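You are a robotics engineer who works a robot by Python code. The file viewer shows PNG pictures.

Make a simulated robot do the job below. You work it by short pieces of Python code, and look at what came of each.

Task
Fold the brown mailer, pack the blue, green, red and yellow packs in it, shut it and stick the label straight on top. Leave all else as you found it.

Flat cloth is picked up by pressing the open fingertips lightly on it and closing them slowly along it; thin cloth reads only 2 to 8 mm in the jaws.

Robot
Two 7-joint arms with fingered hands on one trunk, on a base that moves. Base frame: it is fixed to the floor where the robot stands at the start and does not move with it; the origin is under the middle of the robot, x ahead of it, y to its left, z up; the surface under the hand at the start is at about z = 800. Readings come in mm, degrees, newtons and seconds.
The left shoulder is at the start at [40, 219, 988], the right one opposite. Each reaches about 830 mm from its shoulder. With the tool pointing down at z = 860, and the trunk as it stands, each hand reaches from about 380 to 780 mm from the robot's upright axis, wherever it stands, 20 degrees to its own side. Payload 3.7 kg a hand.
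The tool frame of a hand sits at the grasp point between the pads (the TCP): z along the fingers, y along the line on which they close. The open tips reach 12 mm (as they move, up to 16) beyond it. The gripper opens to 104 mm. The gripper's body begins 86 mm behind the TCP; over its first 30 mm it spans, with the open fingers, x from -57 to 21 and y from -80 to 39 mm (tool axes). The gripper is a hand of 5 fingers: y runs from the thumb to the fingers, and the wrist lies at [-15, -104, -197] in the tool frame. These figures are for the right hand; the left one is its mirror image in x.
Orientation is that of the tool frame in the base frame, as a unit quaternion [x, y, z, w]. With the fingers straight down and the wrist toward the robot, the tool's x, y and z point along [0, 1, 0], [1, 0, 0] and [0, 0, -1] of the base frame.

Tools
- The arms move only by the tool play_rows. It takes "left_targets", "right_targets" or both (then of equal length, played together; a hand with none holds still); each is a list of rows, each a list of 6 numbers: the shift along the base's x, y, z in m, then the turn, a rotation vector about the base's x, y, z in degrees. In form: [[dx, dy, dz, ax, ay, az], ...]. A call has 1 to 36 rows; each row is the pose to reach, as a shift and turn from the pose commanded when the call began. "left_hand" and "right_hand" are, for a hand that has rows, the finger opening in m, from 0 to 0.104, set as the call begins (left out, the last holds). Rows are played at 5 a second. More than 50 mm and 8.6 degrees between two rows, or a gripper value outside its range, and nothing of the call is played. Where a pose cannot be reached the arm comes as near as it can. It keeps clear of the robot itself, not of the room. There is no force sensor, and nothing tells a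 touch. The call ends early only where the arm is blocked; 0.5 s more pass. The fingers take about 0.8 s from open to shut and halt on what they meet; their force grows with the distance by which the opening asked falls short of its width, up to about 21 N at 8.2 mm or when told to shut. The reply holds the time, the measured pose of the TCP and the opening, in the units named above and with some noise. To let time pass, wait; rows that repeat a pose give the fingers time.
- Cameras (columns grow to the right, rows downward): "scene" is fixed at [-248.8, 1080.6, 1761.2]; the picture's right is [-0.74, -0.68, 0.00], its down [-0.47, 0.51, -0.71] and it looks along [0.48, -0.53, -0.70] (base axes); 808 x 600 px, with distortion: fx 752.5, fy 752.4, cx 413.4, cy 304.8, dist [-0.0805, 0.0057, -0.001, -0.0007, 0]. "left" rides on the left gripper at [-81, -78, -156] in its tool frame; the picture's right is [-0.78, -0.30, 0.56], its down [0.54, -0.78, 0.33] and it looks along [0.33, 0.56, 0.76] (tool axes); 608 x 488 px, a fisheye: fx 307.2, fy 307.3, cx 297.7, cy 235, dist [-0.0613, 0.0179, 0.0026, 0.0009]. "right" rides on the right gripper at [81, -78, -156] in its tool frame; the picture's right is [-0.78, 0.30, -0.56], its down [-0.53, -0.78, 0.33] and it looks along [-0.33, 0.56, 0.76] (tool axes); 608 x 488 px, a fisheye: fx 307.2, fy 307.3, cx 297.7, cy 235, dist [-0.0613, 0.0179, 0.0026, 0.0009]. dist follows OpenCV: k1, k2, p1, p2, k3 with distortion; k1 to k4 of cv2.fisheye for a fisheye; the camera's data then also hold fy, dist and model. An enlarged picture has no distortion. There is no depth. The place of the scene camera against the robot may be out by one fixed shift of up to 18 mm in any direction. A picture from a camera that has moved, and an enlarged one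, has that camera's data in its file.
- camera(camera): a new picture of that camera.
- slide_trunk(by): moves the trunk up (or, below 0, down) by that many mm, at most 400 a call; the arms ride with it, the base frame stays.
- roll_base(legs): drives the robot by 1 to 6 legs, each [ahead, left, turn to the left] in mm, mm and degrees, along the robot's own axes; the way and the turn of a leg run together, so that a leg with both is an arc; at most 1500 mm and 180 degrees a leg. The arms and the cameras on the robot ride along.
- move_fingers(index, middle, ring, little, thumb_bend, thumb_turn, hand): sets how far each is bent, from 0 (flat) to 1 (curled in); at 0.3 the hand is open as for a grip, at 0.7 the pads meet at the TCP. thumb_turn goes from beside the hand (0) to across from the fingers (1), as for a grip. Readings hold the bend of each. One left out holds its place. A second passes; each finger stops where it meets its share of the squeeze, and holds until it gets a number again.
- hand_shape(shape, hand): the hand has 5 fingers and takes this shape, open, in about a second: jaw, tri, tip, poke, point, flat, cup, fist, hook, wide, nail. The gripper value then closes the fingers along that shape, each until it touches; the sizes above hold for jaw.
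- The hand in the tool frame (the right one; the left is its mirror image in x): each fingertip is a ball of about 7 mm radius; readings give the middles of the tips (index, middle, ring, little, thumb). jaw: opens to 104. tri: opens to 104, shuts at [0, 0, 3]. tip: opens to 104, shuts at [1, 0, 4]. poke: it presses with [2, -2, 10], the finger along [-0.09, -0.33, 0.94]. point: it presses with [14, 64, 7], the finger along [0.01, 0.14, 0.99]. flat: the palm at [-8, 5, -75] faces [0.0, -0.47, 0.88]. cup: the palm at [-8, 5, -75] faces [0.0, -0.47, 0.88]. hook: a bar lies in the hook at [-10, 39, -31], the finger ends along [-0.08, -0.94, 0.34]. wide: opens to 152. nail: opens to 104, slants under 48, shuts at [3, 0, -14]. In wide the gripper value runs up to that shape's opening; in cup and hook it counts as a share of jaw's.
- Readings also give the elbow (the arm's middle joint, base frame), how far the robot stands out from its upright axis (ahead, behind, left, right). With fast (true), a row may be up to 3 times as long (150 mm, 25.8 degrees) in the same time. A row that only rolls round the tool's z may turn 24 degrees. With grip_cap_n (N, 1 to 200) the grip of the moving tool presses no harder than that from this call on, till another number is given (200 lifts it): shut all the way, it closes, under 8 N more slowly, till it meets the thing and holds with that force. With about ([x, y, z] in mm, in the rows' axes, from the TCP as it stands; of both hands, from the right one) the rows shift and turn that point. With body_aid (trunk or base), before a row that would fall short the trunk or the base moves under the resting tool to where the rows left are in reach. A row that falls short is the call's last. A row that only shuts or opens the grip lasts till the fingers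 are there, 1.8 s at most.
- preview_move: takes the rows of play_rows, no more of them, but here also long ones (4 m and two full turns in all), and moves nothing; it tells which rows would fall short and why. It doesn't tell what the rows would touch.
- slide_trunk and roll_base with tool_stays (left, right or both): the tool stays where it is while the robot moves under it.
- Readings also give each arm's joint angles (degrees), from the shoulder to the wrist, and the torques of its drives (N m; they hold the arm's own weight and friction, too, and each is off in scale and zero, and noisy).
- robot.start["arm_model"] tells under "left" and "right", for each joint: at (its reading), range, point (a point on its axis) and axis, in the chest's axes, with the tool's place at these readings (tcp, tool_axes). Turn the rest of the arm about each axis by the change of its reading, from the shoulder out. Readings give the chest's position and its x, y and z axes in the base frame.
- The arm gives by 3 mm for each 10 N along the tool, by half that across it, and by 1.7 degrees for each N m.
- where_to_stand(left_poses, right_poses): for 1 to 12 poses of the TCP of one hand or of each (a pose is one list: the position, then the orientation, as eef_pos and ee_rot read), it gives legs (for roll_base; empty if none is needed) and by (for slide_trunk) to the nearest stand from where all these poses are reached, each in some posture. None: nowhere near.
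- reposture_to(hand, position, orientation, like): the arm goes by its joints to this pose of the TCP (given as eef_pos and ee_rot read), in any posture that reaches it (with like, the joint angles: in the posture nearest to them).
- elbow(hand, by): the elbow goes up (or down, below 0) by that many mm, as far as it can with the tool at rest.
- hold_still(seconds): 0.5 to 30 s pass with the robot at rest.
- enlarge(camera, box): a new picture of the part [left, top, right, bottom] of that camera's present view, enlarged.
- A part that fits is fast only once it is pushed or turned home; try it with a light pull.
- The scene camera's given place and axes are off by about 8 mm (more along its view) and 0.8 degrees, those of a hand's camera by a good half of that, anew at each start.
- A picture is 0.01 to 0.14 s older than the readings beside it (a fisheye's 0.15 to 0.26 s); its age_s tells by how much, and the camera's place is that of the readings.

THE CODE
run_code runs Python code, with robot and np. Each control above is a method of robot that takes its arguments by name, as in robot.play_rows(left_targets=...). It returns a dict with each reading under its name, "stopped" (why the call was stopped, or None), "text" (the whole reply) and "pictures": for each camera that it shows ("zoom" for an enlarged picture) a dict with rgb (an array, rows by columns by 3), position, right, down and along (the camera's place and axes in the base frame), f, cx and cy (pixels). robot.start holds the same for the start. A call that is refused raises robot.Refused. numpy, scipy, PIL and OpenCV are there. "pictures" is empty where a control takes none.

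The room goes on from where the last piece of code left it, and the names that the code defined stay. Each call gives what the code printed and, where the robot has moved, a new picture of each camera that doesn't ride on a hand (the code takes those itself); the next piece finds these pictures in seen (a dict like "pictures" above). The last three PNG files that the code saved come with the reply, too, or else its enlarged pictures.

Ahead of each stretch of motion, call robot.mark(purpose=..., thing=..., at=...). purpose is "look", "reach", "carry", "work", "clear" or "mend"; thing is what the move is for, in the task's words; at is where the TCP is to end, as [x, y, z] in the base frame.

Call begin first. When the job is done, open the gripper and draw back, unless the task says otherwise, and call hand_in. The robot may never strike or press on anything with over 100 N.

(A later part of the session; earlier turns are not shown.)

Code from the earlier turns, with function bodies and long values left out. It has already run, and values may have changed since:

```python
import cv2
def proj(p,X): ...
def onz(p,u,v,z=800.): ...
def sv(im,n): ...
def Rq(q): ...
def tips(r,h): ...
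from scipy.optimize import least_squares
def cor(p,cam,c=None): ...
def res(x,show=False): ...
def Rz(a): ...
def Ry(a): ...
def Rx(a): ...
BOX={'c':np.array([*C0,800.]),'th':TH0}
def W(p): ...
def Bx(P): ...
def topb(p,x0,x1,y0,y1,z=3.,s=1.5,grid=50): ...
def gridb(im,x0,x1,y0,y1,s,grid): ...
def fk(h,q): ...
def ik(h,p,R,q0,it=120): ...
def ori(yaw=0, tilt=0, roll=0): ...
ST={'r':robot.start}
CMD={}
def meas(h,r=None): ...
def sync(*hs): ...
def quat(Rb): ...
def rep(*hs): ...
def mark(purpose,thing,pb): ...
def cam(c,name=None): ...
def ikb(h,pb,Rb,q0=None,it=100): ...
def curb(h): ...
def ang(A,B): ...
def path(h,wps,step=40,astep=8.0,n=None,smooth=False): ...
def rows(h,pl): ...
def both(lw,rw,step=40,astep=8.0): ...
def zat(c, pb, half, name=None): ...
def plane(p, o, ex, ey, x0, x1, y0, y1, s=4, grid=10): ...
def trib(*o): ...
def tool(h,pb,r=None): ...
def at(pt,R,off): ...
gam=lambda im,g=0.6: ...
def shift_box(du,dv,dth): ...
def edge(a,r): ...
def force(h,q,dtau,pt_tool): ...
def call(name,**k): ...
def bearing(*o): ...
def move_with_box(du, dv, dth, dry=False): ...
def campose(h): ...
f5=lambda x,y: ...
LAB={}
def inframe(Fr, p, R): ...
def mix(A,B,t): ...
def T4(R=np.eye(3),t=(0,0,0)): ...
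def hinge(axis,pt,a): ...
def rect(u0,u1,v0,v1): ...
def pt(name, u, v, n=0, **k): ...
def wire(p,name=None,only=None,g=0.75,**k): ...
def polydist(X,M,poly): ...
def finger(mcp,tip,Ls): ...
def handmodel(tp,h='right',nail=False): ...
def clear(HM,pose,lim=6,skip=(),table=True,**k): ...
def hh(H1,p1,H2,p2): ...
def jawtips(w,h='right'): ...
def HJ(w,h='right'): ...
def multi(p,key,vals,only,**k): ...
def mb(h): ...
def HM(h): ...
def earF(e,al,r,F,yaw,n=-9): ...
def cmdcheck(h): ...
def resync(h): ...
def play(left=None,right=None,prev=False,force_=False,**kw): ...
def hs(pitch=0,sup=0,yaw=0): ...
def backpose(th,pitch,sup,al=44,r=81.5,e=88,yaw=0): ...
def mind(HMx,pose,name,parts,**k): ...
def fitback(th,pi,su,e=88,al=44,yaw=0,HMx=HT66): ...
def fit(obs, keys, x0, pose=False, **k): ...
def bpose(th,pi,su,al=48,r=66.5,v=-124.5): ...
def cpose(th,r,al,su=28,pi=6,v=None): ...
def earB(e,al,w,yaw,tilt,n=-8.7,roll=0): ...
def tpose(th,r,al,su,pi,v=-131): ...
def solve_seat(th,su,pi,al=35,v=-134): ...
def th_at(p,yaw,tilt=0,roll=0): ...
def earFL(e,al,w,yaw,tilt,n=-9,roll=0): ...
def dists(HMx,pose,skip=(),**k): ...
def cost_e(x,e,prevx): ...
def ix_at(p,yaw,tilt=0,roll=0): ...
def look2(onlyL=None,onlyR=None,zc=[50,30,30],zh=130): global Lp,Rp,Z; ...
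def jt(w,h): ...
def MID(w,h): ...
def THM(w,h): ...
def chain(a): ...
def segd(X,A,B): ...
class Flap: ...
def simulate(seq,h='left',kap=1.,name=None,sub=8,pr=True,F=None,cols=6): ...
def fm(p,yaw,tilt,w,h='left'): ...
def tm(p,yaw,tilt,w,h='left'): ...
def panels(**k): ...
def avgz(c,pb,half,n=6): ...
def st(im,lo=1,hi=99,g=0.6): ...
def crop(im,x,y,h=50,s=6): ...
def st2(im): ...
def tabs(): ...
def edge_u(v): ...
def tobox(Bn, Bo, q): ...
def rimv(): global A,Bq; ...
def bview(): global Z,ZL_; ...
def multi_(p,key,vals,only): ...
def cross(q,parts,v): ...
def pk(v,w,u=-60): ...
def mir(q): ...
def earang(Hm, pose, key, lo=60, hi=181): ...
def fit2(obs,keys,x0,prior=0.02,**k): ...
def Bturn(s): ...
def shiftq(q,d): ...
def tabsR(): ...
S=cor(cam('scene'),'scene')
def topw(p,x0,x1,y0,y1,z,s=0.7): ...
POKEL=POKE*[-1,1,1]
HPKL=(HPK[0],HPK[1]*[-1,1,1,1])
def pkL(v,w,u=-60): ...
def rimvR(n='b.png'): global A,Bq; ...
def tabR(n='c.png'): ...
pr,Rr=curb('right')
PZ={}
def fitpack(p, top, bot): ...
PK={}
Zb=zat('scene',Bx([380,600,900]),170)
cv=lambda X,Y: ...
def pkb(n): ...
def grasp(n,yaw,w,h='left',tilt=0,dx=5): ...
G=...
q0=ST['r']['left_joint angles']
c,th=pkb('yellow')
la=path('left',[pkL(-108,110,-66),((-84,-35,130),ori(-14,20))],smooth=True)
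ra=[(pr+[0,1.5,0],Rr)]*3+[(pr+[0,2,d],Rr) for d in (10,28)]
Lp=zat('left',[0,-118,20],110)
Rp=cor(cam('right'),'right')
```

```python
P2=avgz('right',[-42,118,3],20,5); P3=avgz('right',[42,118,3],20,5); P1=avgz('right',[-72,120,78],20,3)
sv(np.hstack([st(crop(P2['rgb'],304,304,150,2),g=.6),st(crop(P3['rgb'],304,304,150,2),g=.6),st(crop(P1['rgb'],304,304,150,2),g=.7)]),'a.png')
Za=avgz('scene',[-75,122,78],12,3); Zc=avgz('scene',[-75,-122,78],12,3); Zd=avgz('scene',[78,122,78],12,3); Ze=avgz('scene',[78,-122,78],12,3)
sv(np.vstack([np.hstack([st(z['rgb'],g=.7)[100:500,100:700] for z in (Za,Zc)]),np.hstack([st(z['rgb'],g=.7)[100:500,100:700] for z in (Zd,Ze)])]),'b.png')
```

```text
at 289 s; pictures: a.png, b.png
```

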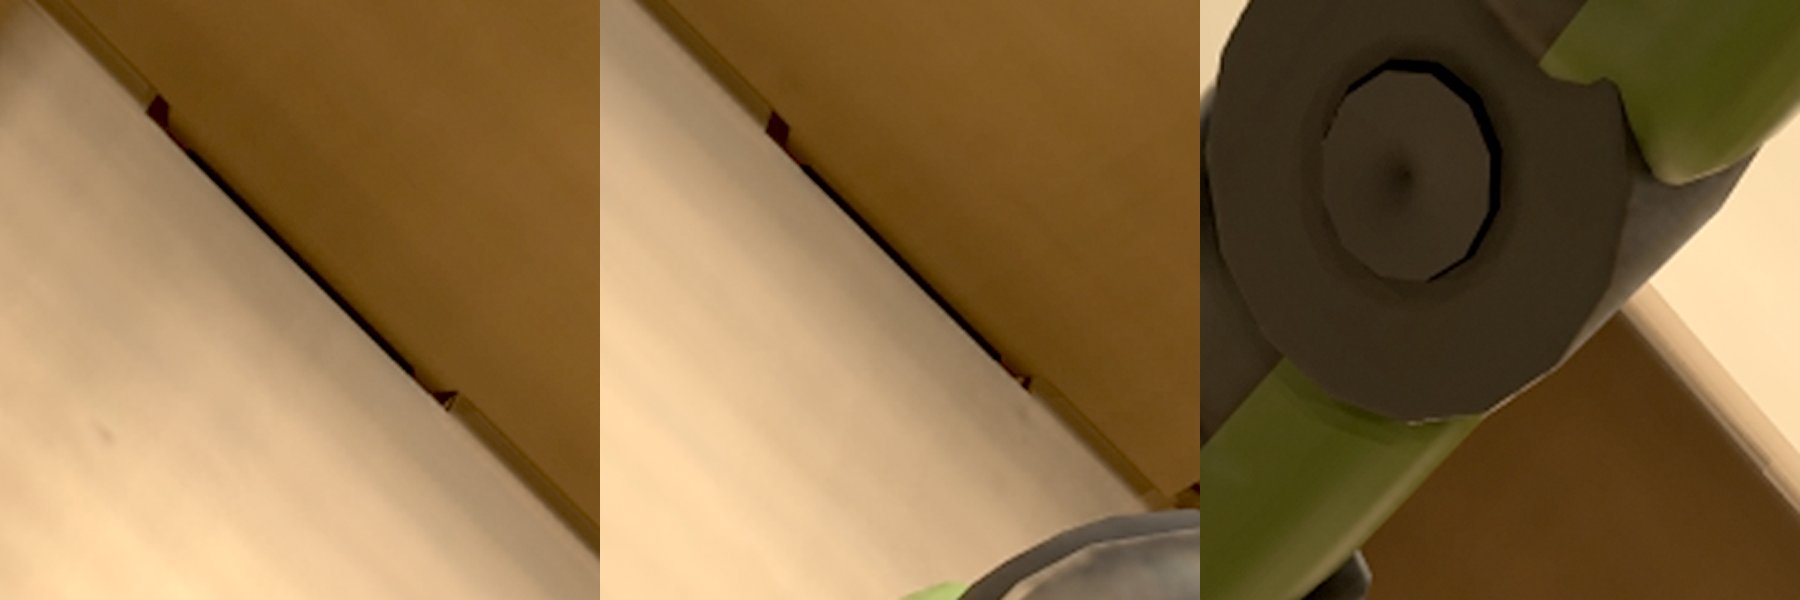

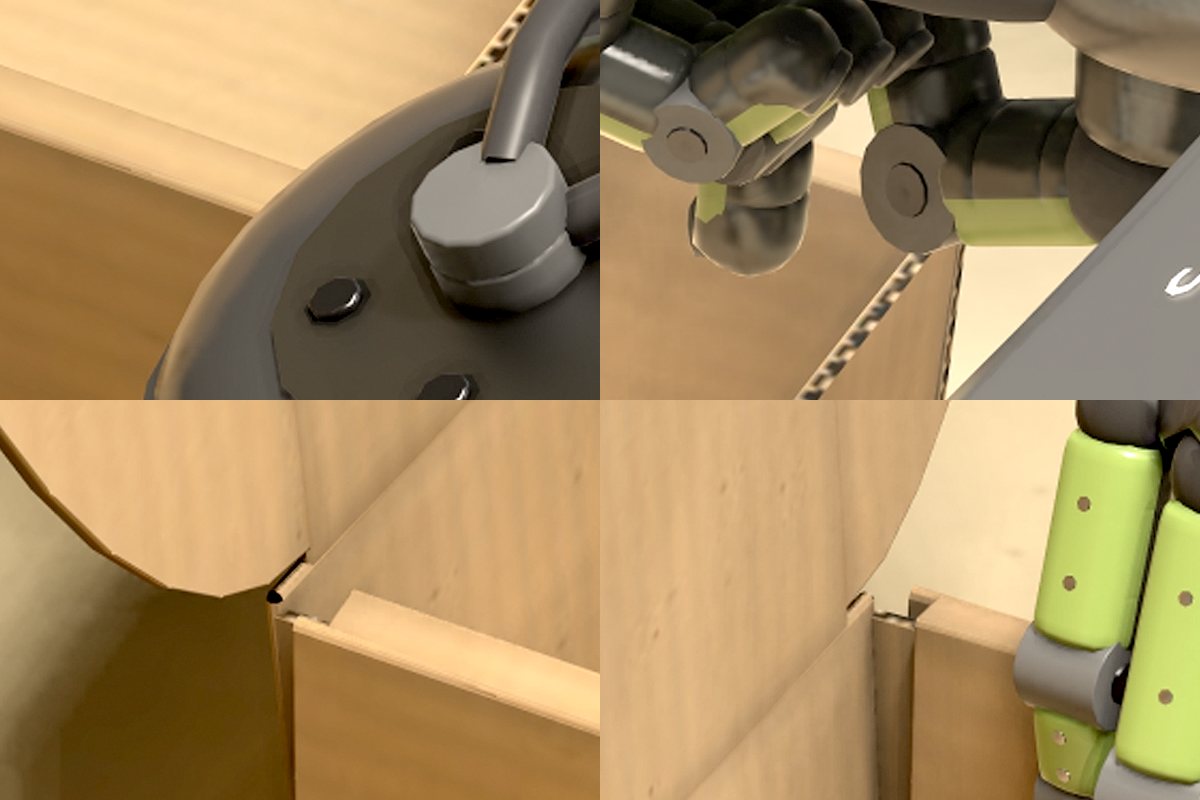

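```python
def pkL2(v,w,u=-15): return at([u,v,w],ori(-4,28),POKEL)
la=path('left',[pkL2(50,124,-50),pkL2(118,106)],smooth=True)
for q in la: print(q[0].round(),clear(HPKL,q,lim=15))
mark('reach','brown mailer: left rim',la[-1][0])
r=play(left=la); print(r['left_fingertips'])
A=zat('left',[-20,120,80],110); Bq=zat('right',[-10,120,80],60); Zs=zat('scene',[0,120,80],40)
sv(np.hstack([wire(A,only=['rL']),wire(Bq,only=['rL'])]),'a.png'); wire(Zs,'b.png',only=['rL'])
```

```text
[-73.  -2. 129.] []
[-61.  30. 128.] []
[-48.  61. 125.] []
[-33.  91. 118.] []
[-17. 120. 108.] []
t 290.8 stopped None
left [-18.9 118.3 108.8]  err [-2.2 -1.7  0.7] [ 0.2  0.2 -0.5] w 0.0 poke bend [0.71, 0.93, 0.95, 0.96, 1.0, 1.0]
   tips [[-17.8, 115.9, 105.3], [-44.0, 128.5, 149.3], [-49.1, 145.4, 154.5], [-51.5, 157.7, 160.3], [-41.5, 114.2, 143.8]]
   q [60.0, 46.3, -78.4, 129.0, 4.1, -78.3, 79.3] tau [12.75, 1.25, 6.12, 2.41, -1.17, 0.13, 0.06] elbow [-272.  433.  222.]
[[-2.3, -0.4, 3.7], [8.4, -3.9, -47.8], [24.8, -7.2, -55.4], [36.9, -7.5, -62.0], [-5.7, -3.3, -41.3]]
at 291 s; pictures: scene, a.png, b.png
```

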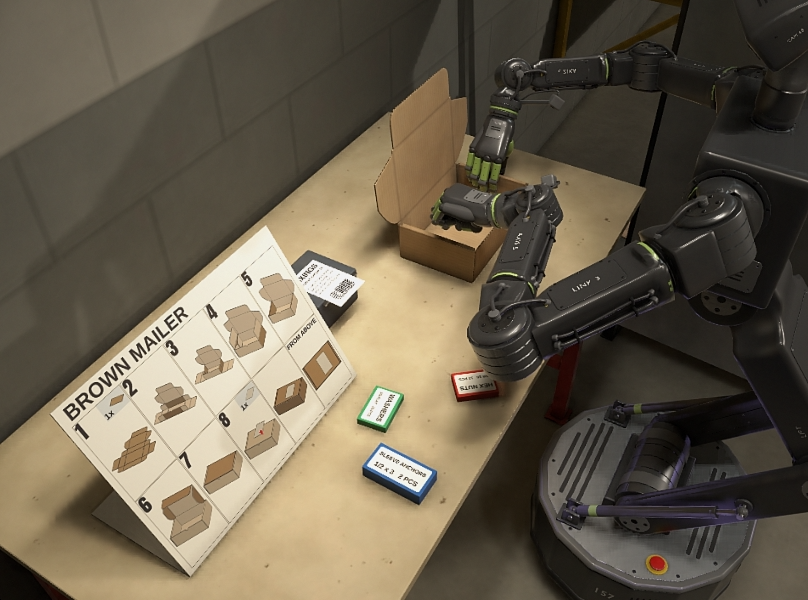

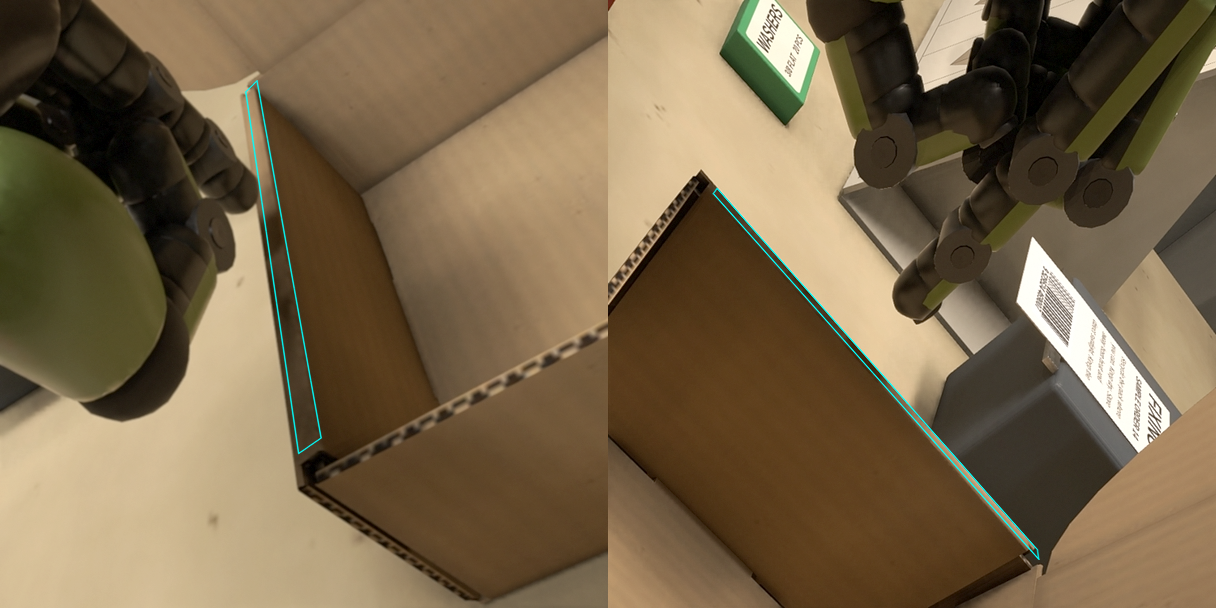

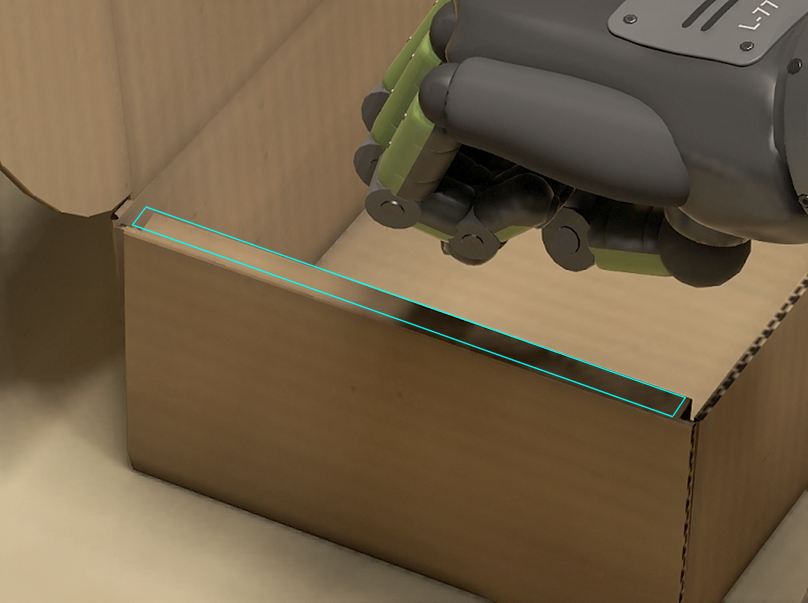

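```python
print(trib((A,324,448),(Zs,692,398),(Bq,104,186)),trib((A,257,86),(Zs,150,210)))
def tabL(n='a.png'):
    P2=avgz('right',[-42,118,3],20,3); P3=avgz('right',[42,118,3],20,3); A=zat('left',[-15,120,84],40)
    sv(np.hstack([st(crop(P2['rgb'],304,304,150,2),g=.6),st(crop(P3['rgb'],304,304,150,2),g=.6),st(A['rgb'],g=.6)[:600]]),n)
tau0=np.array(ST['r']['left_joint torques'])
la=[pkL2(120.5,w,-13) for w in (96,89,83,77,71,66,66)]
mark('work','brown mailer: left rim',pkL2(119,87)[0])
r=play(left=la); print(r['left_fingertips'],force('left',r['left_joint angles'],np.array(r['left_joint torques'])-tau0,POKEL))
tabL()
```

```text
(array([-79. , 118.5,  81.6]), [0.8, 0.1, 0.8]) (array([ 75.1, 119.2,  80.4]), [0.6, 0.6])
t 292.7 stopped None
left [-16.7 119.1  87.5]  err [-2.  -3.4 19.4] [-0.  -1.8 -0.7] w 0.0 poke bend [0.69, 0.93, 0.95, 0.96, 1.0, 1.0]
   tips [[-12.3, 116.8, 85.2], [-43.1, 129.6, 127.0], [-48.4, 146.5, 132.0], [-50.9, 158.8, 137.6], [-40.5, 115.3, 121.7]]
   q [56.8, 46.3, -80.6, 126.5, -2.5, -75.0, 81.8] tau [0.44, 3.18, -3.54, -3.33, 3.56, -0.71, -0.31] elbow [-281.  431.  209.]
[[-2.0, 2.8, 4.3], [8.4, -3.9, -47.8], [24.8, -7.2, -55.4], [36.9, -7.5, -62.0], [-5.7, -3.3, -41.3]] (array([  3.9,  -0.6, -28.4]), array([-0.11,  0.37,  0.68, -0.07,  0.15,  0.03,  0.03]))
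at 293 s; pictures: scene, a.png
```

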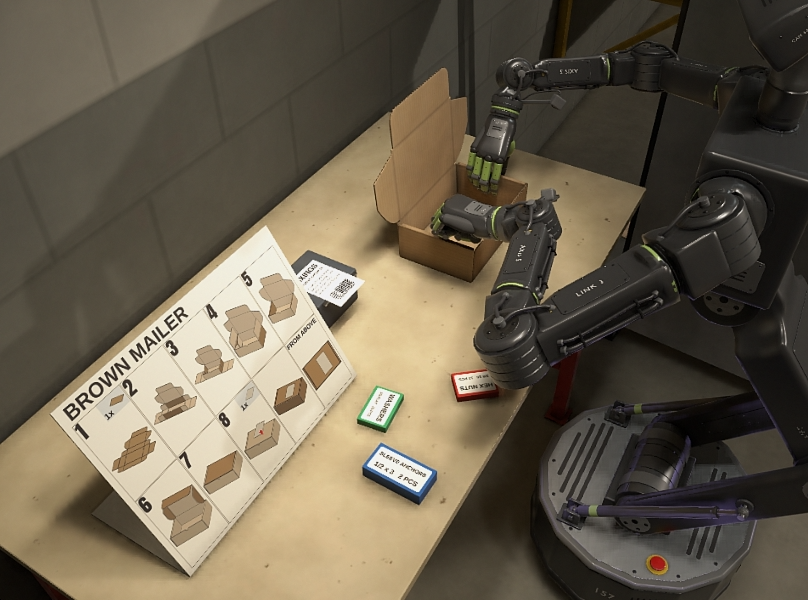

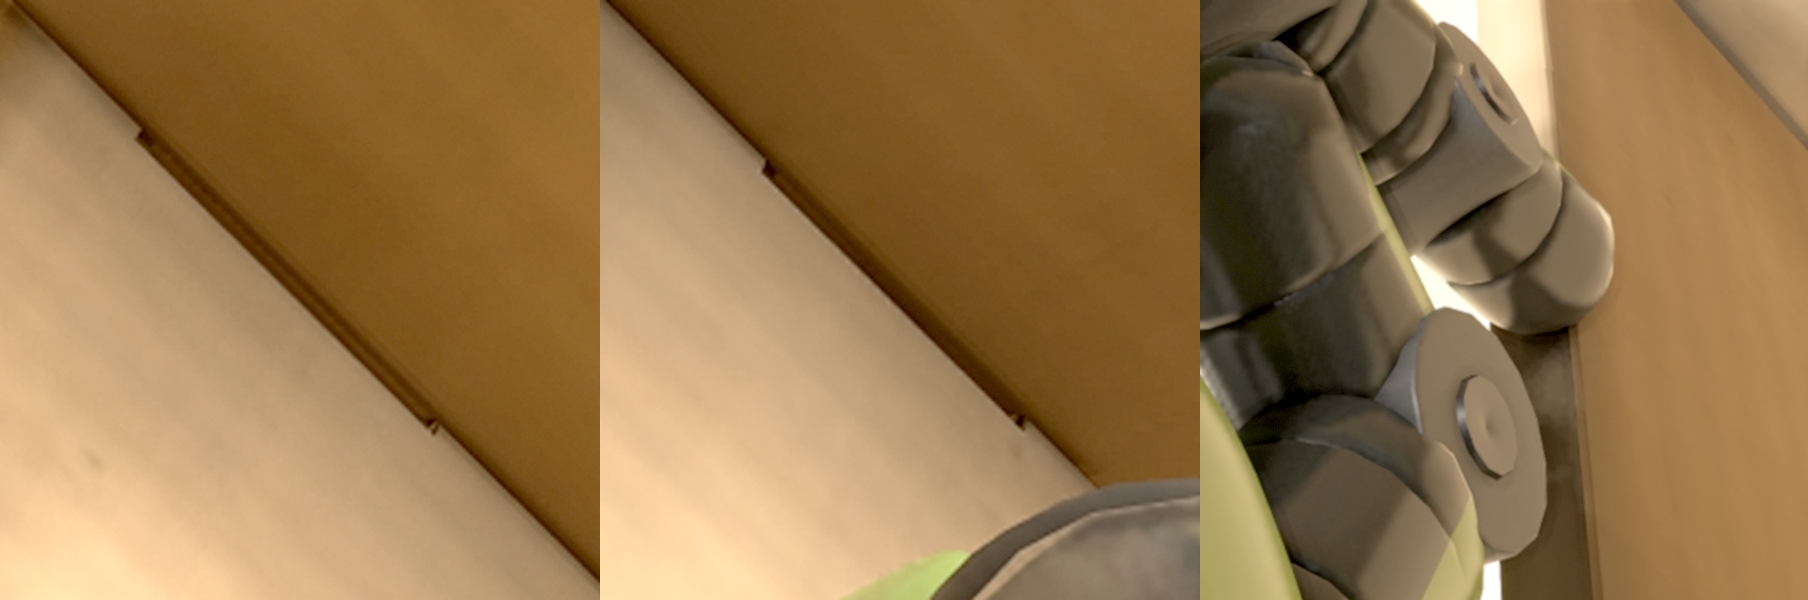

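```python
la=[pkL2(120.5,w,-13) for w in (78,92)]
sv_=CMD['left']; CMD['left']=(W(la[-1][0]),Rz(BOX['th'])@la[-1][1])
la+=path('left',[pkL2(130,112,-20),((-62,235,140),ori(16,18))],smooth=True); CMD['left']=sv_
mark('reach','blue pack',G['blue'][0])
r=play(left=la)
r=call('hand_shape',shape='jaw',hand='left')
P2=avgz('right',[-42,118,3],20,3); P3=avgz('right',[42,118,3],20,3); P4=avgz('scene',[-42,-118,3],14,3); P5=avgz('scene',[42,-118,3],14,3)
sv(np.hstack([st(crop(P2['rgb'],304,304,150,2),g=.6),st(crop(P3['rgb'],304,304,150,2),g=.6)]),'a.png')
Z2=zat('scene',[0,0,80],110); wire(Z2,'b.png',only=['floor','F','B','sR','sL','lid','wL','wR'])
Lp=cor(cam('left'),'left'); Rp=cor(cam('right'),'right'); sv(np.hstack([gam(Lp['rgb'],.7),gam(Rp['rgb'],.7)]),'lr.png')
```

```text
t 294.4 stopped None
left [-63.1 233.7 143. ]  err [-1.1 -1.3  3. ] [-0.1  0.  -0.8] w 0.0 poke bend [0.71, 0.93, 0.95, 0.96, 1.0, 1.0]
   tips [[-60.9, 232.5, 140.6], [-83.1, 237.1, 187.3], [-92.7, 251.5, 193.5], [-98.2, 262.5, 199.6], [-77.0, 224.1, 181.3]]
   q [64.1, 59.9, -69.7, 137.9, 24.4, -94.3, 83.7] tau [11.41, 2.49, 6.03, 1.01, -0.97, 0.03, -0.02] elbow [-318.  482.  265.]
at 295 s; pictures: scene, a.png, b.png, lr.png
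```

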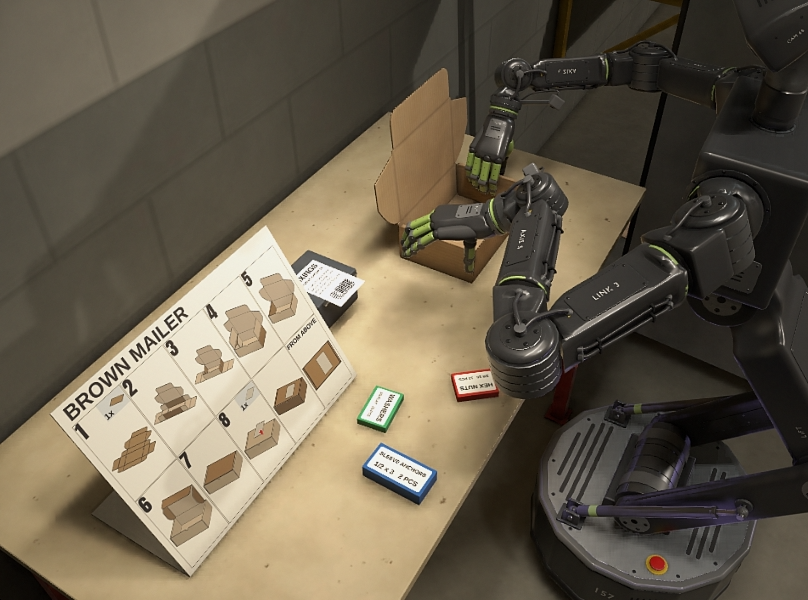

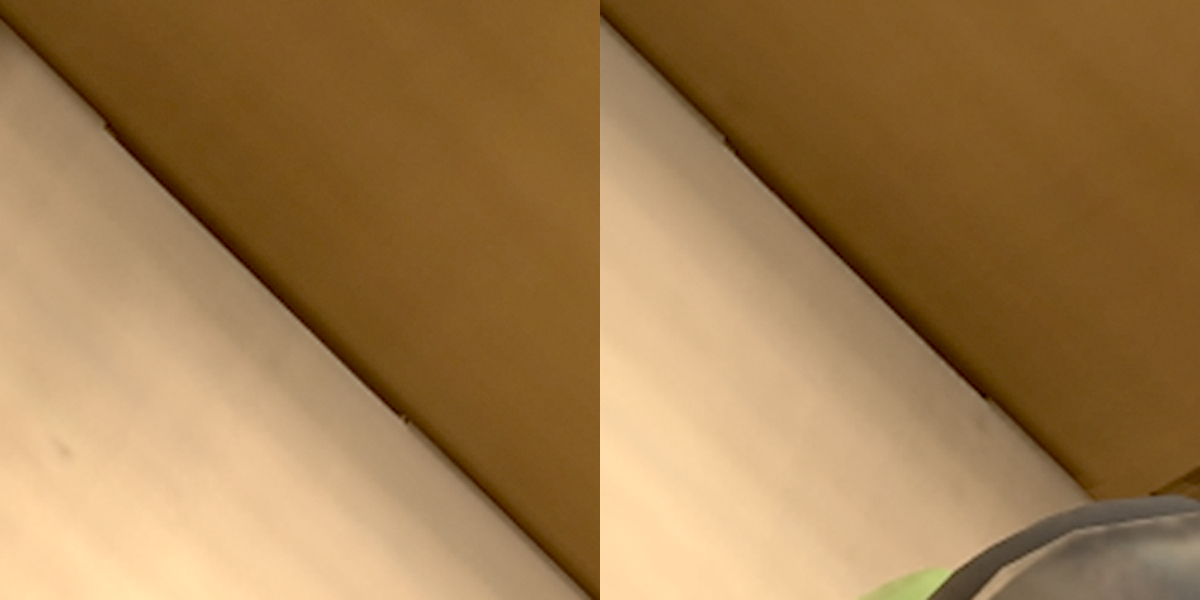

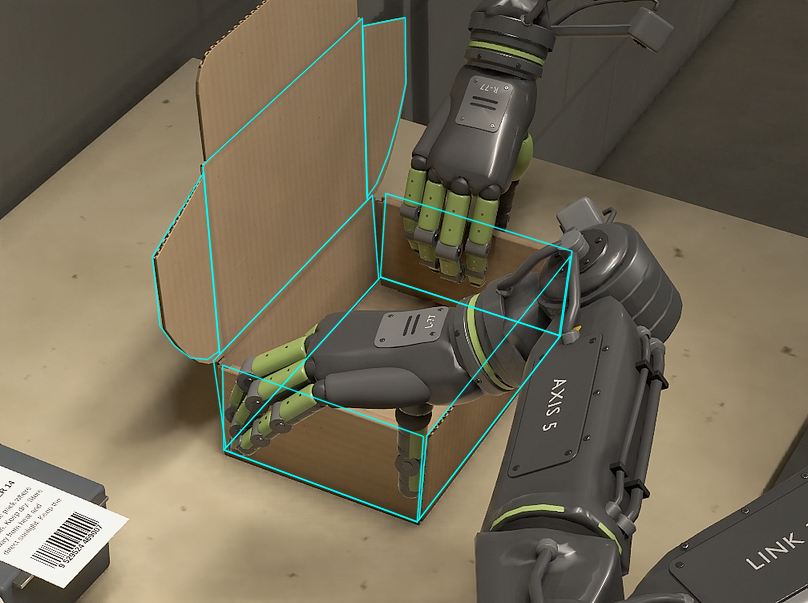

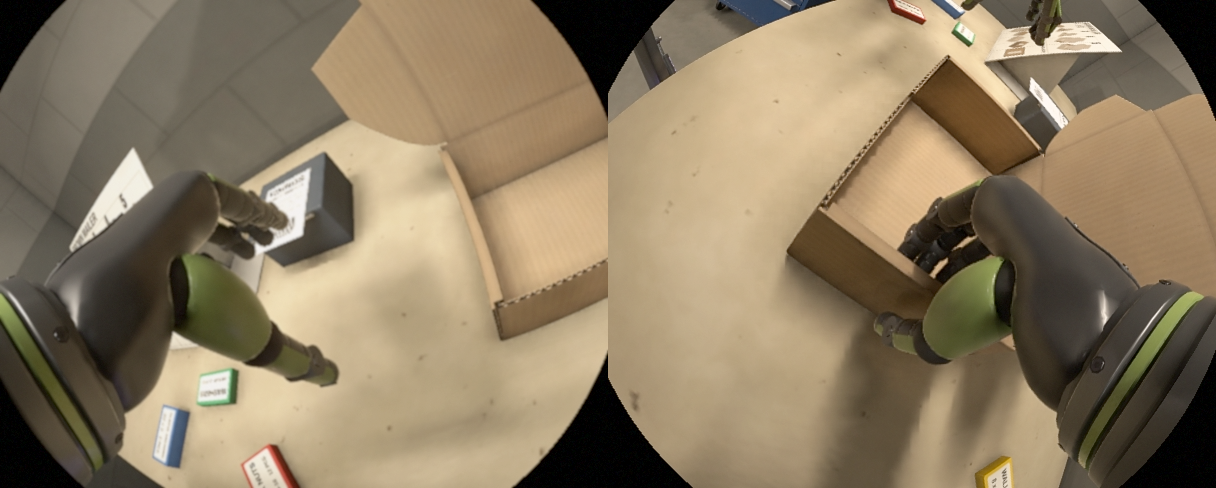

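```python
print('cabinet',Bx(onz(Rp,112,8,0)).round(),Bx(onz(Rp,175,25,0)).round())
la=path('left',[((-105,410,128),ori(48,7)),((-168,555,92),ori(82,0)),(G['blue'][0]+[0,0,52],G['blue'][1])],smooth=True)
pr,Rr=curb('right')
ra=path('right',[(pr+[0,0,28],Rr),(pr+[0,-6,52],Rr),((5,-200,122),ori(75,0)),((25,-280,115),ori(48,0))],smooth=True)
for q in ra: print(q[0].round(),clear(HJ(32),q,lim=8))
print(len(la),len(ra))
r=play(left=la,right=ra,lh=76); print(r['stands out'])
def packwire(p,names,im=None):
    im=gam(p['rgb'],.75).copy() if im is None else im
    for n in names:
        k=PK[n]; C=[k['c']+Rz(k['th'])@[a*k['L']/2,b*k['W']/2,0] for a,b in ((-1,-1),(1,-1),(1,1),(-1,1))]
        T=np.array([proj(p,c+[0,0,k['H']]) for c in C]); Bm=np.array([proj(p,c) for c in C])
        cv2.polylines(im,[np.round(T*8).astype(np.int32)],True,(0,255,255),1,cv2.LINE_AA,3)
        for a,b in zip(T,Bm): cv2.line(im,tuple(np.round(a*8).astype(int)),tuple(np.round(b*8).astype(int)),(0,255,255),1,cv2.LINE_AA,3)
    return im
Lp=zat('left',pkb('blue')[0],130); Rp=zat('right',pkb('yellow')[0],70)
sv(np.hstack([packwire(Lp,['blue','green']),packwire(Rp,['yellow'])]),'a.png')
```

```text
cabinet [-1353.  1000.  -800.] [-963. 1189. -800.]
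[  -8. -121.   94.] []
[  -7. -136.  114.] []
[  -2. -164.  120.] []
[   4. -195.  122.] []
[   9. -219.  122.] []
[  14. -241.  121.] []
[  19. -261.  119.] []
[  25. -280.  115.] []
11 8
t 298.7 stopped None
left [-178.1  570.5   67.1]  err [-0.8  0.   1.1] [ 0.   0.1 -0.8] w 76.3 jaw bend [0.41, 0.41, 0.4, 0.43, 0.41, 0.99]
   tips [[-170.7, 615.3, 63.2], [-187.5, 615.5, 63.1], [-203.4, 616.7, 67.3], [-217.7, 615.1, 79.8], [-180.1, 524.9, 64.2]]
   q [50.4, 93.1, -65.1, 110.5, 51.2, -87.5, 110.9] tau [6.67, 8.04, 6.27, -0.02, -0.8, -0.28, 0.04] elbow [-476.  534.  338.]
right [  23.5 -283.2  113.6]  err [-1.5 -3.2 -1.4] [-0.6  0.4  0. ] w 31.9 jaw bend [0.58, 0.57, 0.58, 0.58, 0.58, 1.0]
   tips [[34.5, -261.2, 109.6], [47.3, -273.0, 109.6], [59.8, -285.7, 113.5], [71.3, -292.9, 125.1], [8.0, -301.1, 111.4]]
   q [75.6, 60.2, -73.2, 88.7, -83.3, 60.1, 156.2] tau [13.17, 2.49, 5.74, -0.15, 0.29, -0.68, 0.01] elbow [-305. -483.  293.]
[608.0, 363.0, 644.0, 553.0]
at 299 s; pictures: scene, a.png
```

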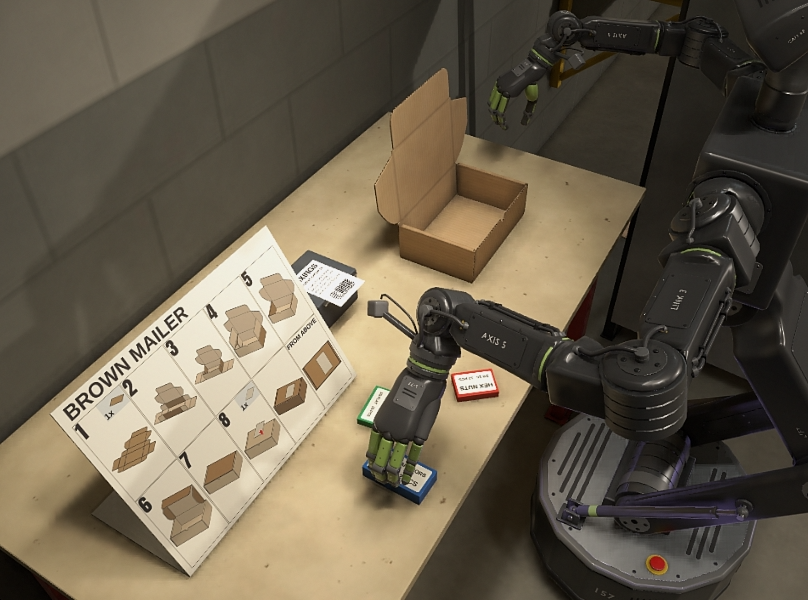

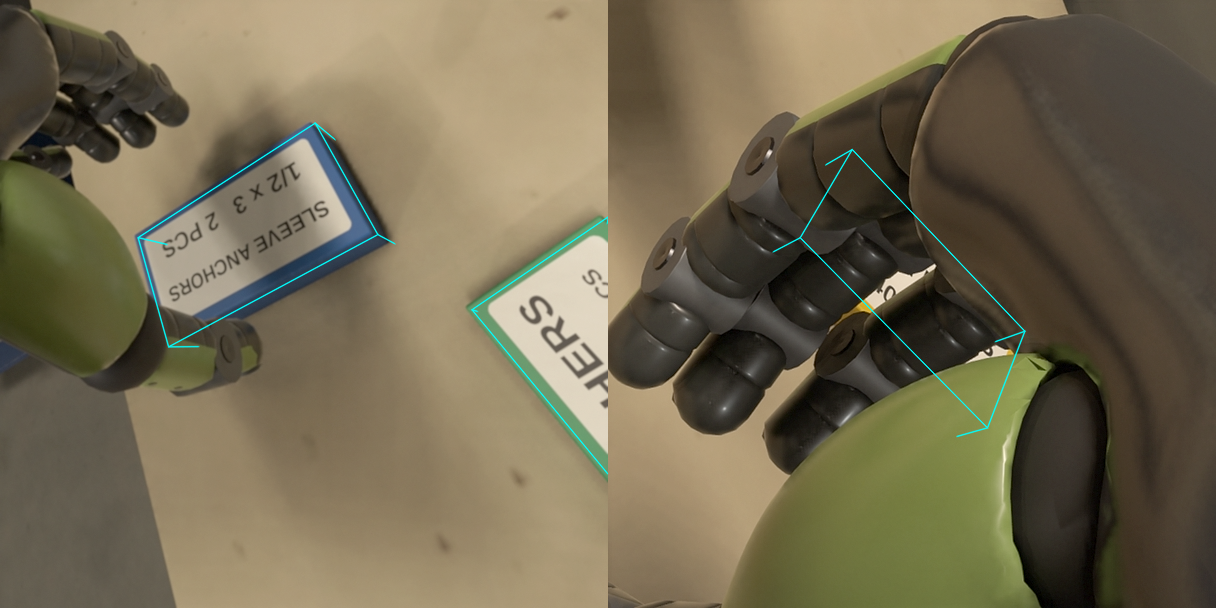

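```python
g=G['blue']
r=play(left=[(g[0]+[0,0,d],g[1]) for d in (28,8,-0.5)],quiet=True)
r=play(left=[(g[0]+[0,0,-0.5],g[1])]*1,lh=0,grip_cap_n=14); print(r['left_fingertips'])
Z2=zat('scene',[0,0,110],100); wire(Z2,'b.png')
Lp=zat('left',pkb('blue')[0],100); sv(packwire(Lp,['blue']),'a.png')
```

```text
t 301.3 stopped None
left [-179.4  569.8   13.4]  err [-2.  -0.6 -0.1] [ 0.   0.1 -0.9] w 51.5 jaw bend [0.51, 0.5, 0.51, 0.44, 0.5, 1.0]
   tips [[-172.4, 600.8, 9.4], [-189.5, 604.2, 9.3], [-206.3, 603.2, 14.0], [-218.9, 614.6, 26.1], [-180.8, 535.6, 10.4]]
   q [45.7, 89.8, -68.9, 107.4, 46.8, -81.7, 115.9] tau [6.83, 9.25, 5.89, 0.22, -0.65, -0.36, 0.05] elbow [-461.  536.  325.]
[[-5.7, 31.3, 4.0], [11.6, 33.9, 4.1], [28.3, 32.2, -0.5], [41.4, 43.0, -12.6], [-0.1, -34.2, 3.0]]
at 301 s; pictures: scene, b.png, a.png
```

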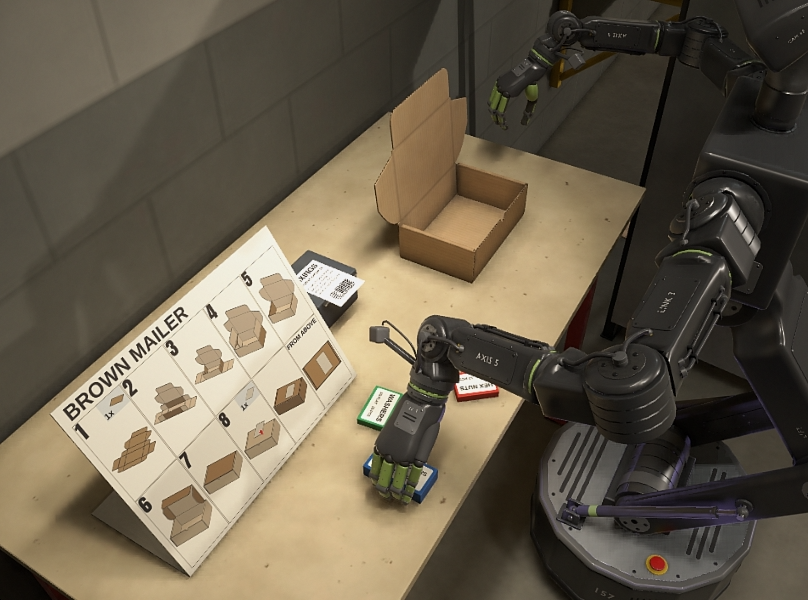

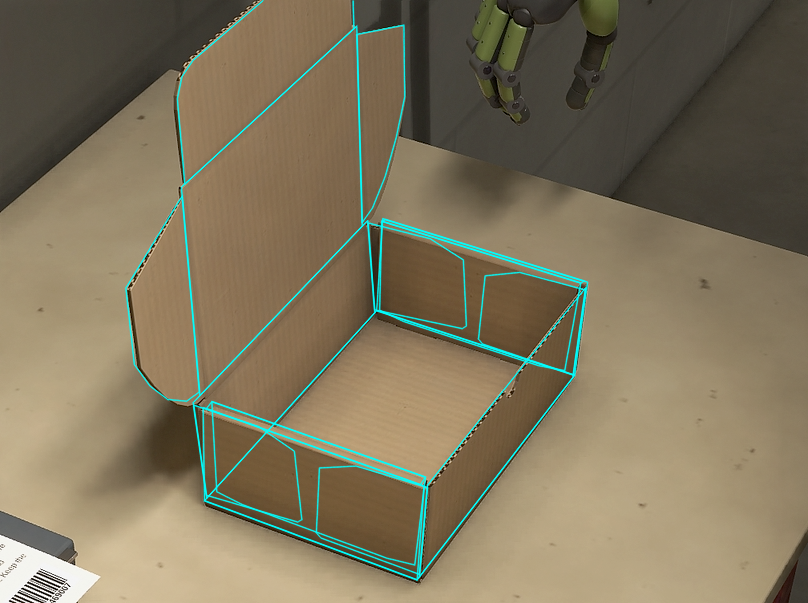

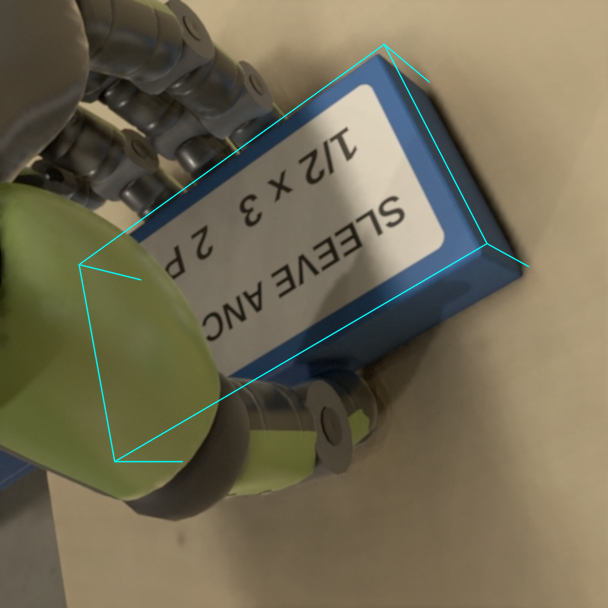

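```python
shift_box(-1,1,0)
def carry(h,wps,step=42,astep=8.0): 
    pl=path(h,wps,step=step,astep=astep,smooth=True); return pl
g=curb('left'); R0=ori(0,0)
la=[(g[0]+[0,0,10],g[1])]
sv_=CMD['left']; CMD['left']=(W(la[-1][0]),Rz(BOX['th'])@la[-1][1])
la+=carry('left',[(g[0]+[3,-12,55],ori(85)),((-135,430,118),ori(58)),((-45,200,128),ori(17)),((0,62,120),ori(1)),((4,43,85),R0),((4,43,40),R0)]); CMD['left']=sv_
la+=[(np.array([4,43,w]),R0) for w in (24,16.8)]
Hc=HJ(52,'left')
for q in la[8:]: print(q[0].round(),clear(Hc,q,lim=12,table=False))
mark('carry','blue pack',la[-1][0])
r=play(left=la); print(r['left_fingertips'])
Z2=zat('scene',[0,30,50],70); sv(gam(Z2['rgb'],.7),'b.png')
Lp=zat('left',[0,40,15],130); sv(gam(Lp['rgb'],.7),'a.png')
```

```text
{'c': array([487.49241456,  96.62564396, 800.        ]), 'th': np.float64(12.70067175285306)}
[-97. 331. 125.] []
[-83. 296. 126.] []
[-69. 262. 127.] []
[-55. 227. 128.] []
[-42. 192. 128.] []
[-29. 154. 127.] []
[-16. 115. 126.] []
[ -5.  81. 123.] []
[  2.  55. 115.] []
[ 4. 43. 77.] []
[ 4. 43. 40.] []
[ 4 43 24] ['floor-idx3 10', 'floor-mid3 10', 'floor-th3 11']
[ 4. 43. 17.] ['floor-idx3 3', 'floor-mid3 3', 'floor-ring3 7', 'floor-th3 4']
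t 306.6 stopped None
left [ 3.8 42.9 18.6]  err [-0.2 -0.1  1.8] [ 0.1 -0.1 -0.8] w 47.2 jaw bend [0.52, 0.52, 0.52, 0.45, 0.52, 1.0]
   tips [[35.1, 36.8, 14.6], [35.2, 52.7, 14.5], [35.2, 69.4, 18.6], [45.7, 84.5, 31.5], [-27.4, 44.7, 16.3]]
   q [63.7, 24.9, -78.8, 100.5, 31.2, -81.9, 72.8] tau [17.53, -0.17, 7.21, 2.92, -0.86, 0.25, 0.01] elbow [-212.  333.  208.]
[[-5.7, 31.3, 4.0], [10.2, 31.2, 4.2], [26.9, 31.0, 0.1], [42.2, 41.3, -12.8], [1.4, -31.3, 2.3]]
at 307 s; pictures: scene, b.png, a.png
```

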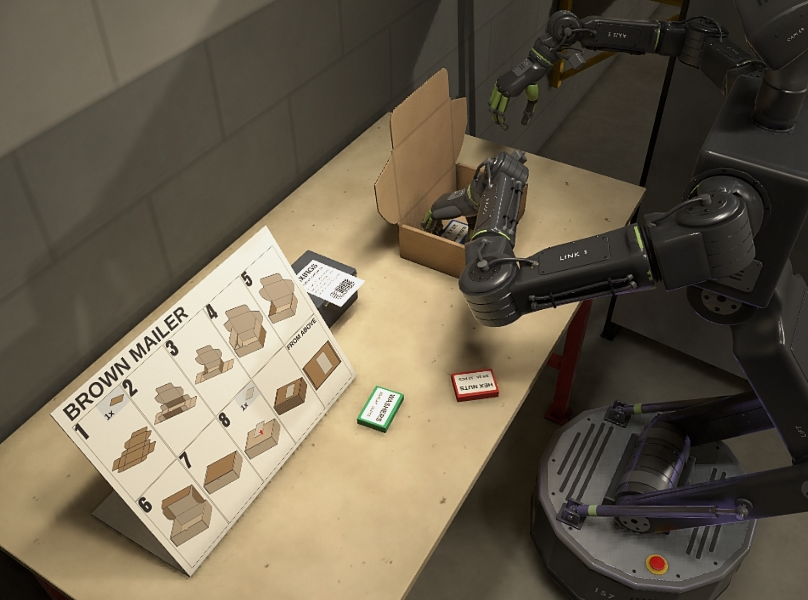

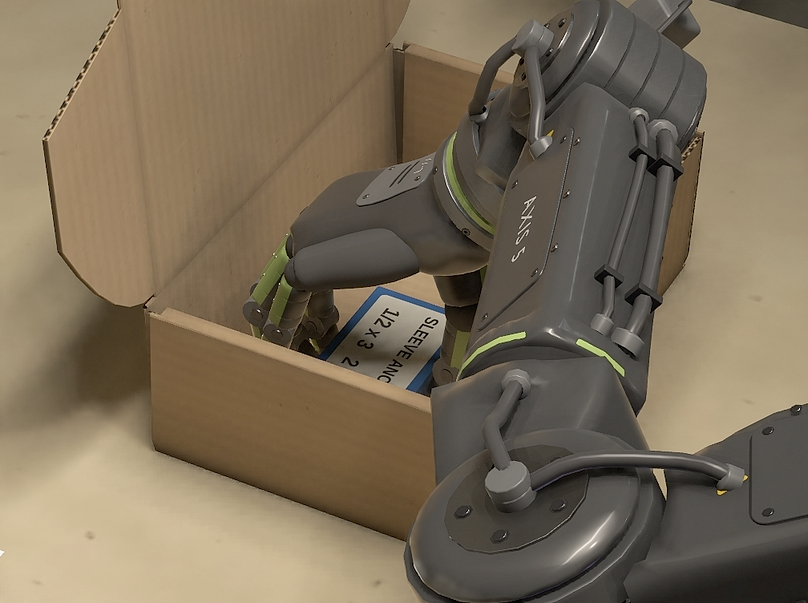

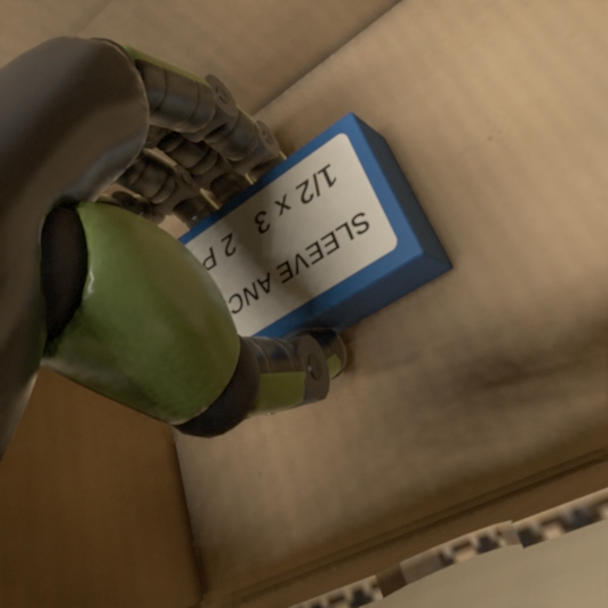

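```python
def after(h,pl,wps,**k):
    sv_=CMD[h]; CMD[h]=(W(pl[-1][0]),Rz(BOX['th'])@pl[-1][1])
    try: return pl+carry(h,wps,**k)
    finally: CMD[h]=sv_
g=G['green']=grasp('green',7.4,12.5)
la=[(np.array([4,43,w]),R0) for w in (15.5,15.5,24)]
la=after('left',la,[((4,43,62),R0),((2,52,104),R0),((-30,150,122),ori(2)),((-80,370,108),ori(6)),(g[0]+[0,-4,56],g[1]),(g[0]+[0,0,30],g[1])])
for q in la[:10]: print(q[0].round(),clear(HJ(70,'left'),q,lim=12,table=False))
mark('clear','blue pack',[2,52,104]); 
r=play(left=la[:3],lh=70,quiet=True) if False else None
mark('reach','green pack',g[0])
r=play(left=la,lh=70)
Lp=zat('left',pkb('green')[0],120); sv(packwire(Lp,['green']),'a.png')
Z2=zat('scene',[0,30,50],70); sv(gam(Z2['rgb'],.7),'b.png')
```

```text
[ 4. 43. 16.] ['floor-idx3 2', 'floor-mid3 2', 'floor-ring3 6', 'floor-th3 3']
[ 4. 43. 16.] ['floor-idx3 2', 'floor-mid3 2', 'floor-ring3 6', 'floor-th3 3']
[ 4 43 24] ['floor-idx3 11', 'floor-mid3 10', 'floor-th3 11']
[ 4. 43. 60.] []
[ 3. 49. 99.] []
[ -3.  68. 112.] []
[-16. 105. 119.] []
[-29. 145. 122.] []
[-38. 180. 122.] []
[-48. 216. 121.] []
t 310.6 stopped None
left [-92.6 471.3  44.4]  err [-2.5  0.5  1.9] [ 0.   0.  -0.7] w 70.4 jaw bend [0.43, 0.43, 0.43, 0.44, 0.43, 0.99]
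   tips [[-49.8, 469.8, 40.8], [-52.6, 487.4, 39.7], [-53.3, 503.2, 43.8], [-54.3, 519.0, 57.9], [-135.5, 465.5, 41.2]]
   q [49.5, 92.3, -68.7, 108.0, 63.1, -38.6, 36.5] tau [7.27, 8.84, 6.62, 0.16, -0.43, 0.71, 0.08] elbow [-471.  532.  338.]
at 311 s; pictures: scene, a.png, b.png
```

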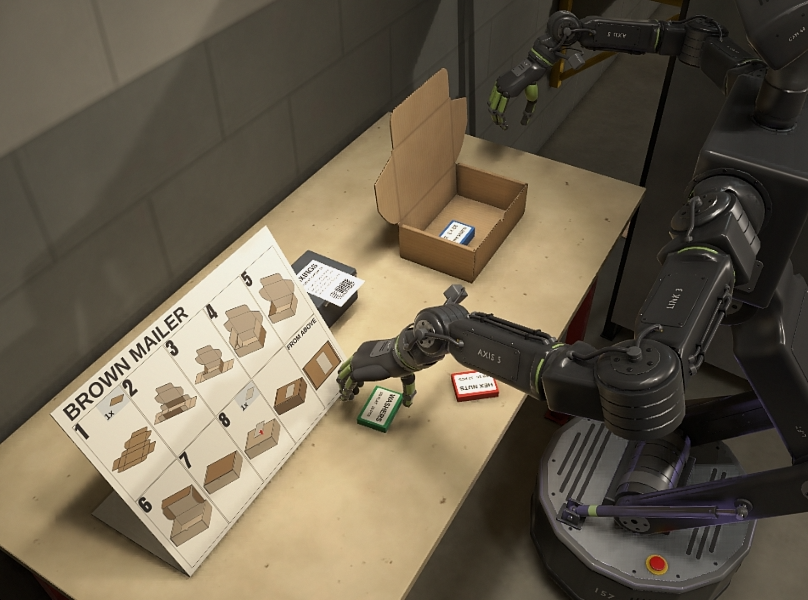

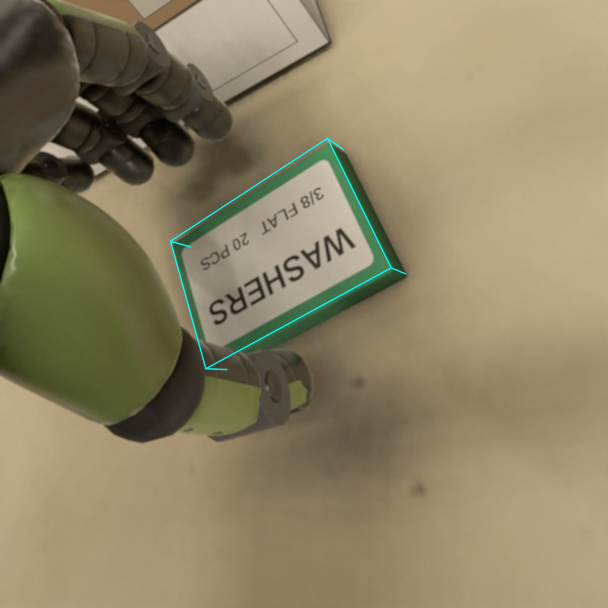

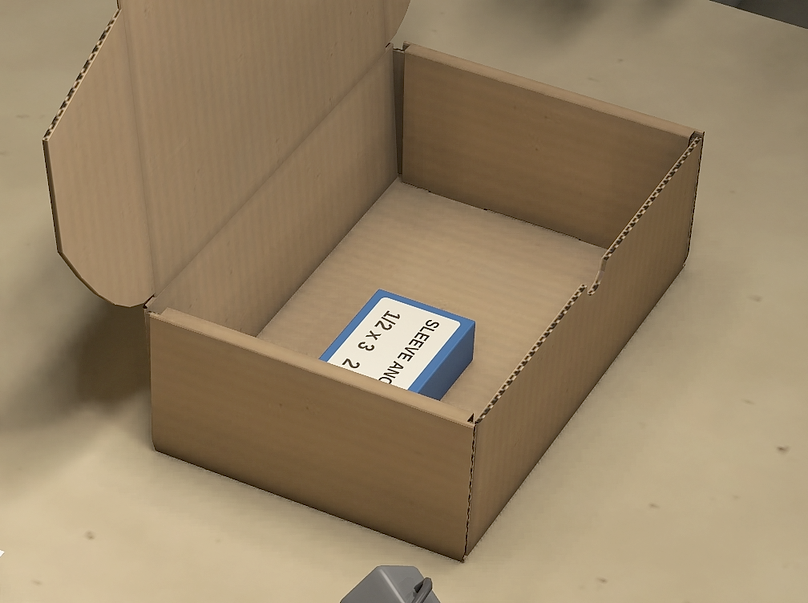

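```python
gp=g[0]+[2,0,-1.3]
r=play(left=[(gp+[0,0,d],g[1]) for d in (10,0)],quiet=True)
r=play(left=[(gp,g[1])],lh=0,grip_cap_n=14); print(r['left_fingertips'])
wg=mb('left')[0][2]
assert 44<r['left_grip_width']<56
la=[(gp+[0,0,8],g[1])]
la=after('left',la,[(gp+[-2,-12,50],ori(7)),((-78,340,112),ori(5)),((-32,120,126),ori(2)),((0,-36,118),R0),((4,-56,85),R0),((4,-56,42),R0)])
la+=[(np.array([4,-56,w]),R0) for w in (24,wg+3-1.6)]
mark('carry','green pack',la[-1][0])
r=play(left=la); print(r['left_fingertips'],wg)
Lp=zat('left',[0,-40,15],130); sv(gam(Lp['rgb'],.7),'a.png')
```

```text
t 313.7 stopped None
left [-88.8 469.8  12.3]  err [-0.7 -0.9  1.1] [ 0.2 -0.2 -0.7] w 43.8 jaw bend [0.54, 0.54, 0.54, 0.57, 0.54, 1.0]
   tips [[-59.1, 467.5, 8.4], [-62.4, 483.8, 8.1], [-64.8, 500.4, 13.4], [-67.9, 514.7, 24.5], [-119.4, 465.4, 9.1]]
   q [47.0, 89.6, -70.7, 105.5, 58.0, -35.2, 40.0] tau [7.51, 8.7, 7.0, 0.37, -0.45, 0.73, 0.1] elbow [-458.  535.  326.]
[[-5.7, 29.2, 4.0], [10.8, 27.8, 4.3], [27.6, 27.4, -0.9], [42.2, 26.0, -12.0], [-0.8, -30.9, 3.1]]
Traceback (most recent call last):
  File "code210", line 6, in <module>
    assert 44<r['left_grip_width']<56
           ^^^^^^^^^^^^^^^^^^^^^^^^^^
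AssertionError
at 314 s; pictures: scene
```

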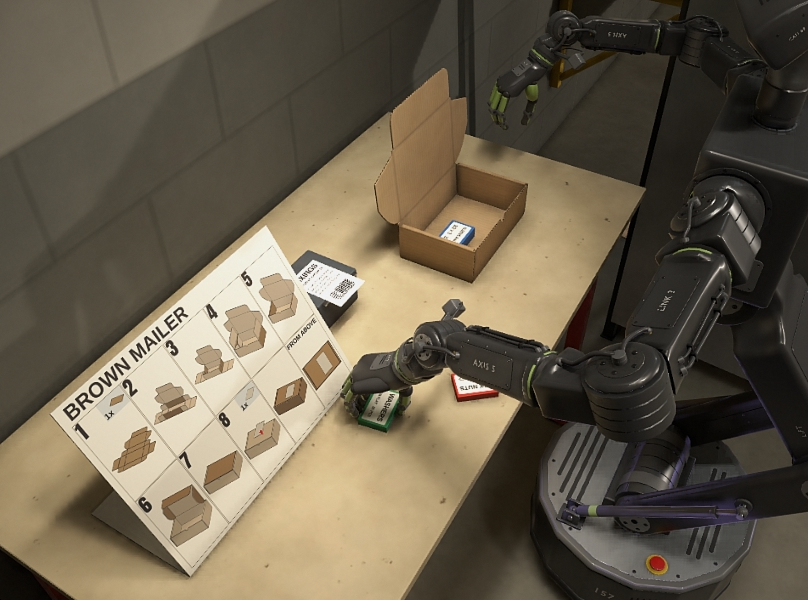

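```python
Lp=zat('left',pkb('green')[0],80); Zs=zat('scene',pkb('green')[0],30)
sv(np.hstack([packwire(Lp,['green'])[:600],packwire(Zs,['green'])[:600]]),'a.png')
```

```text
at 314 s; pictures: a.png
```

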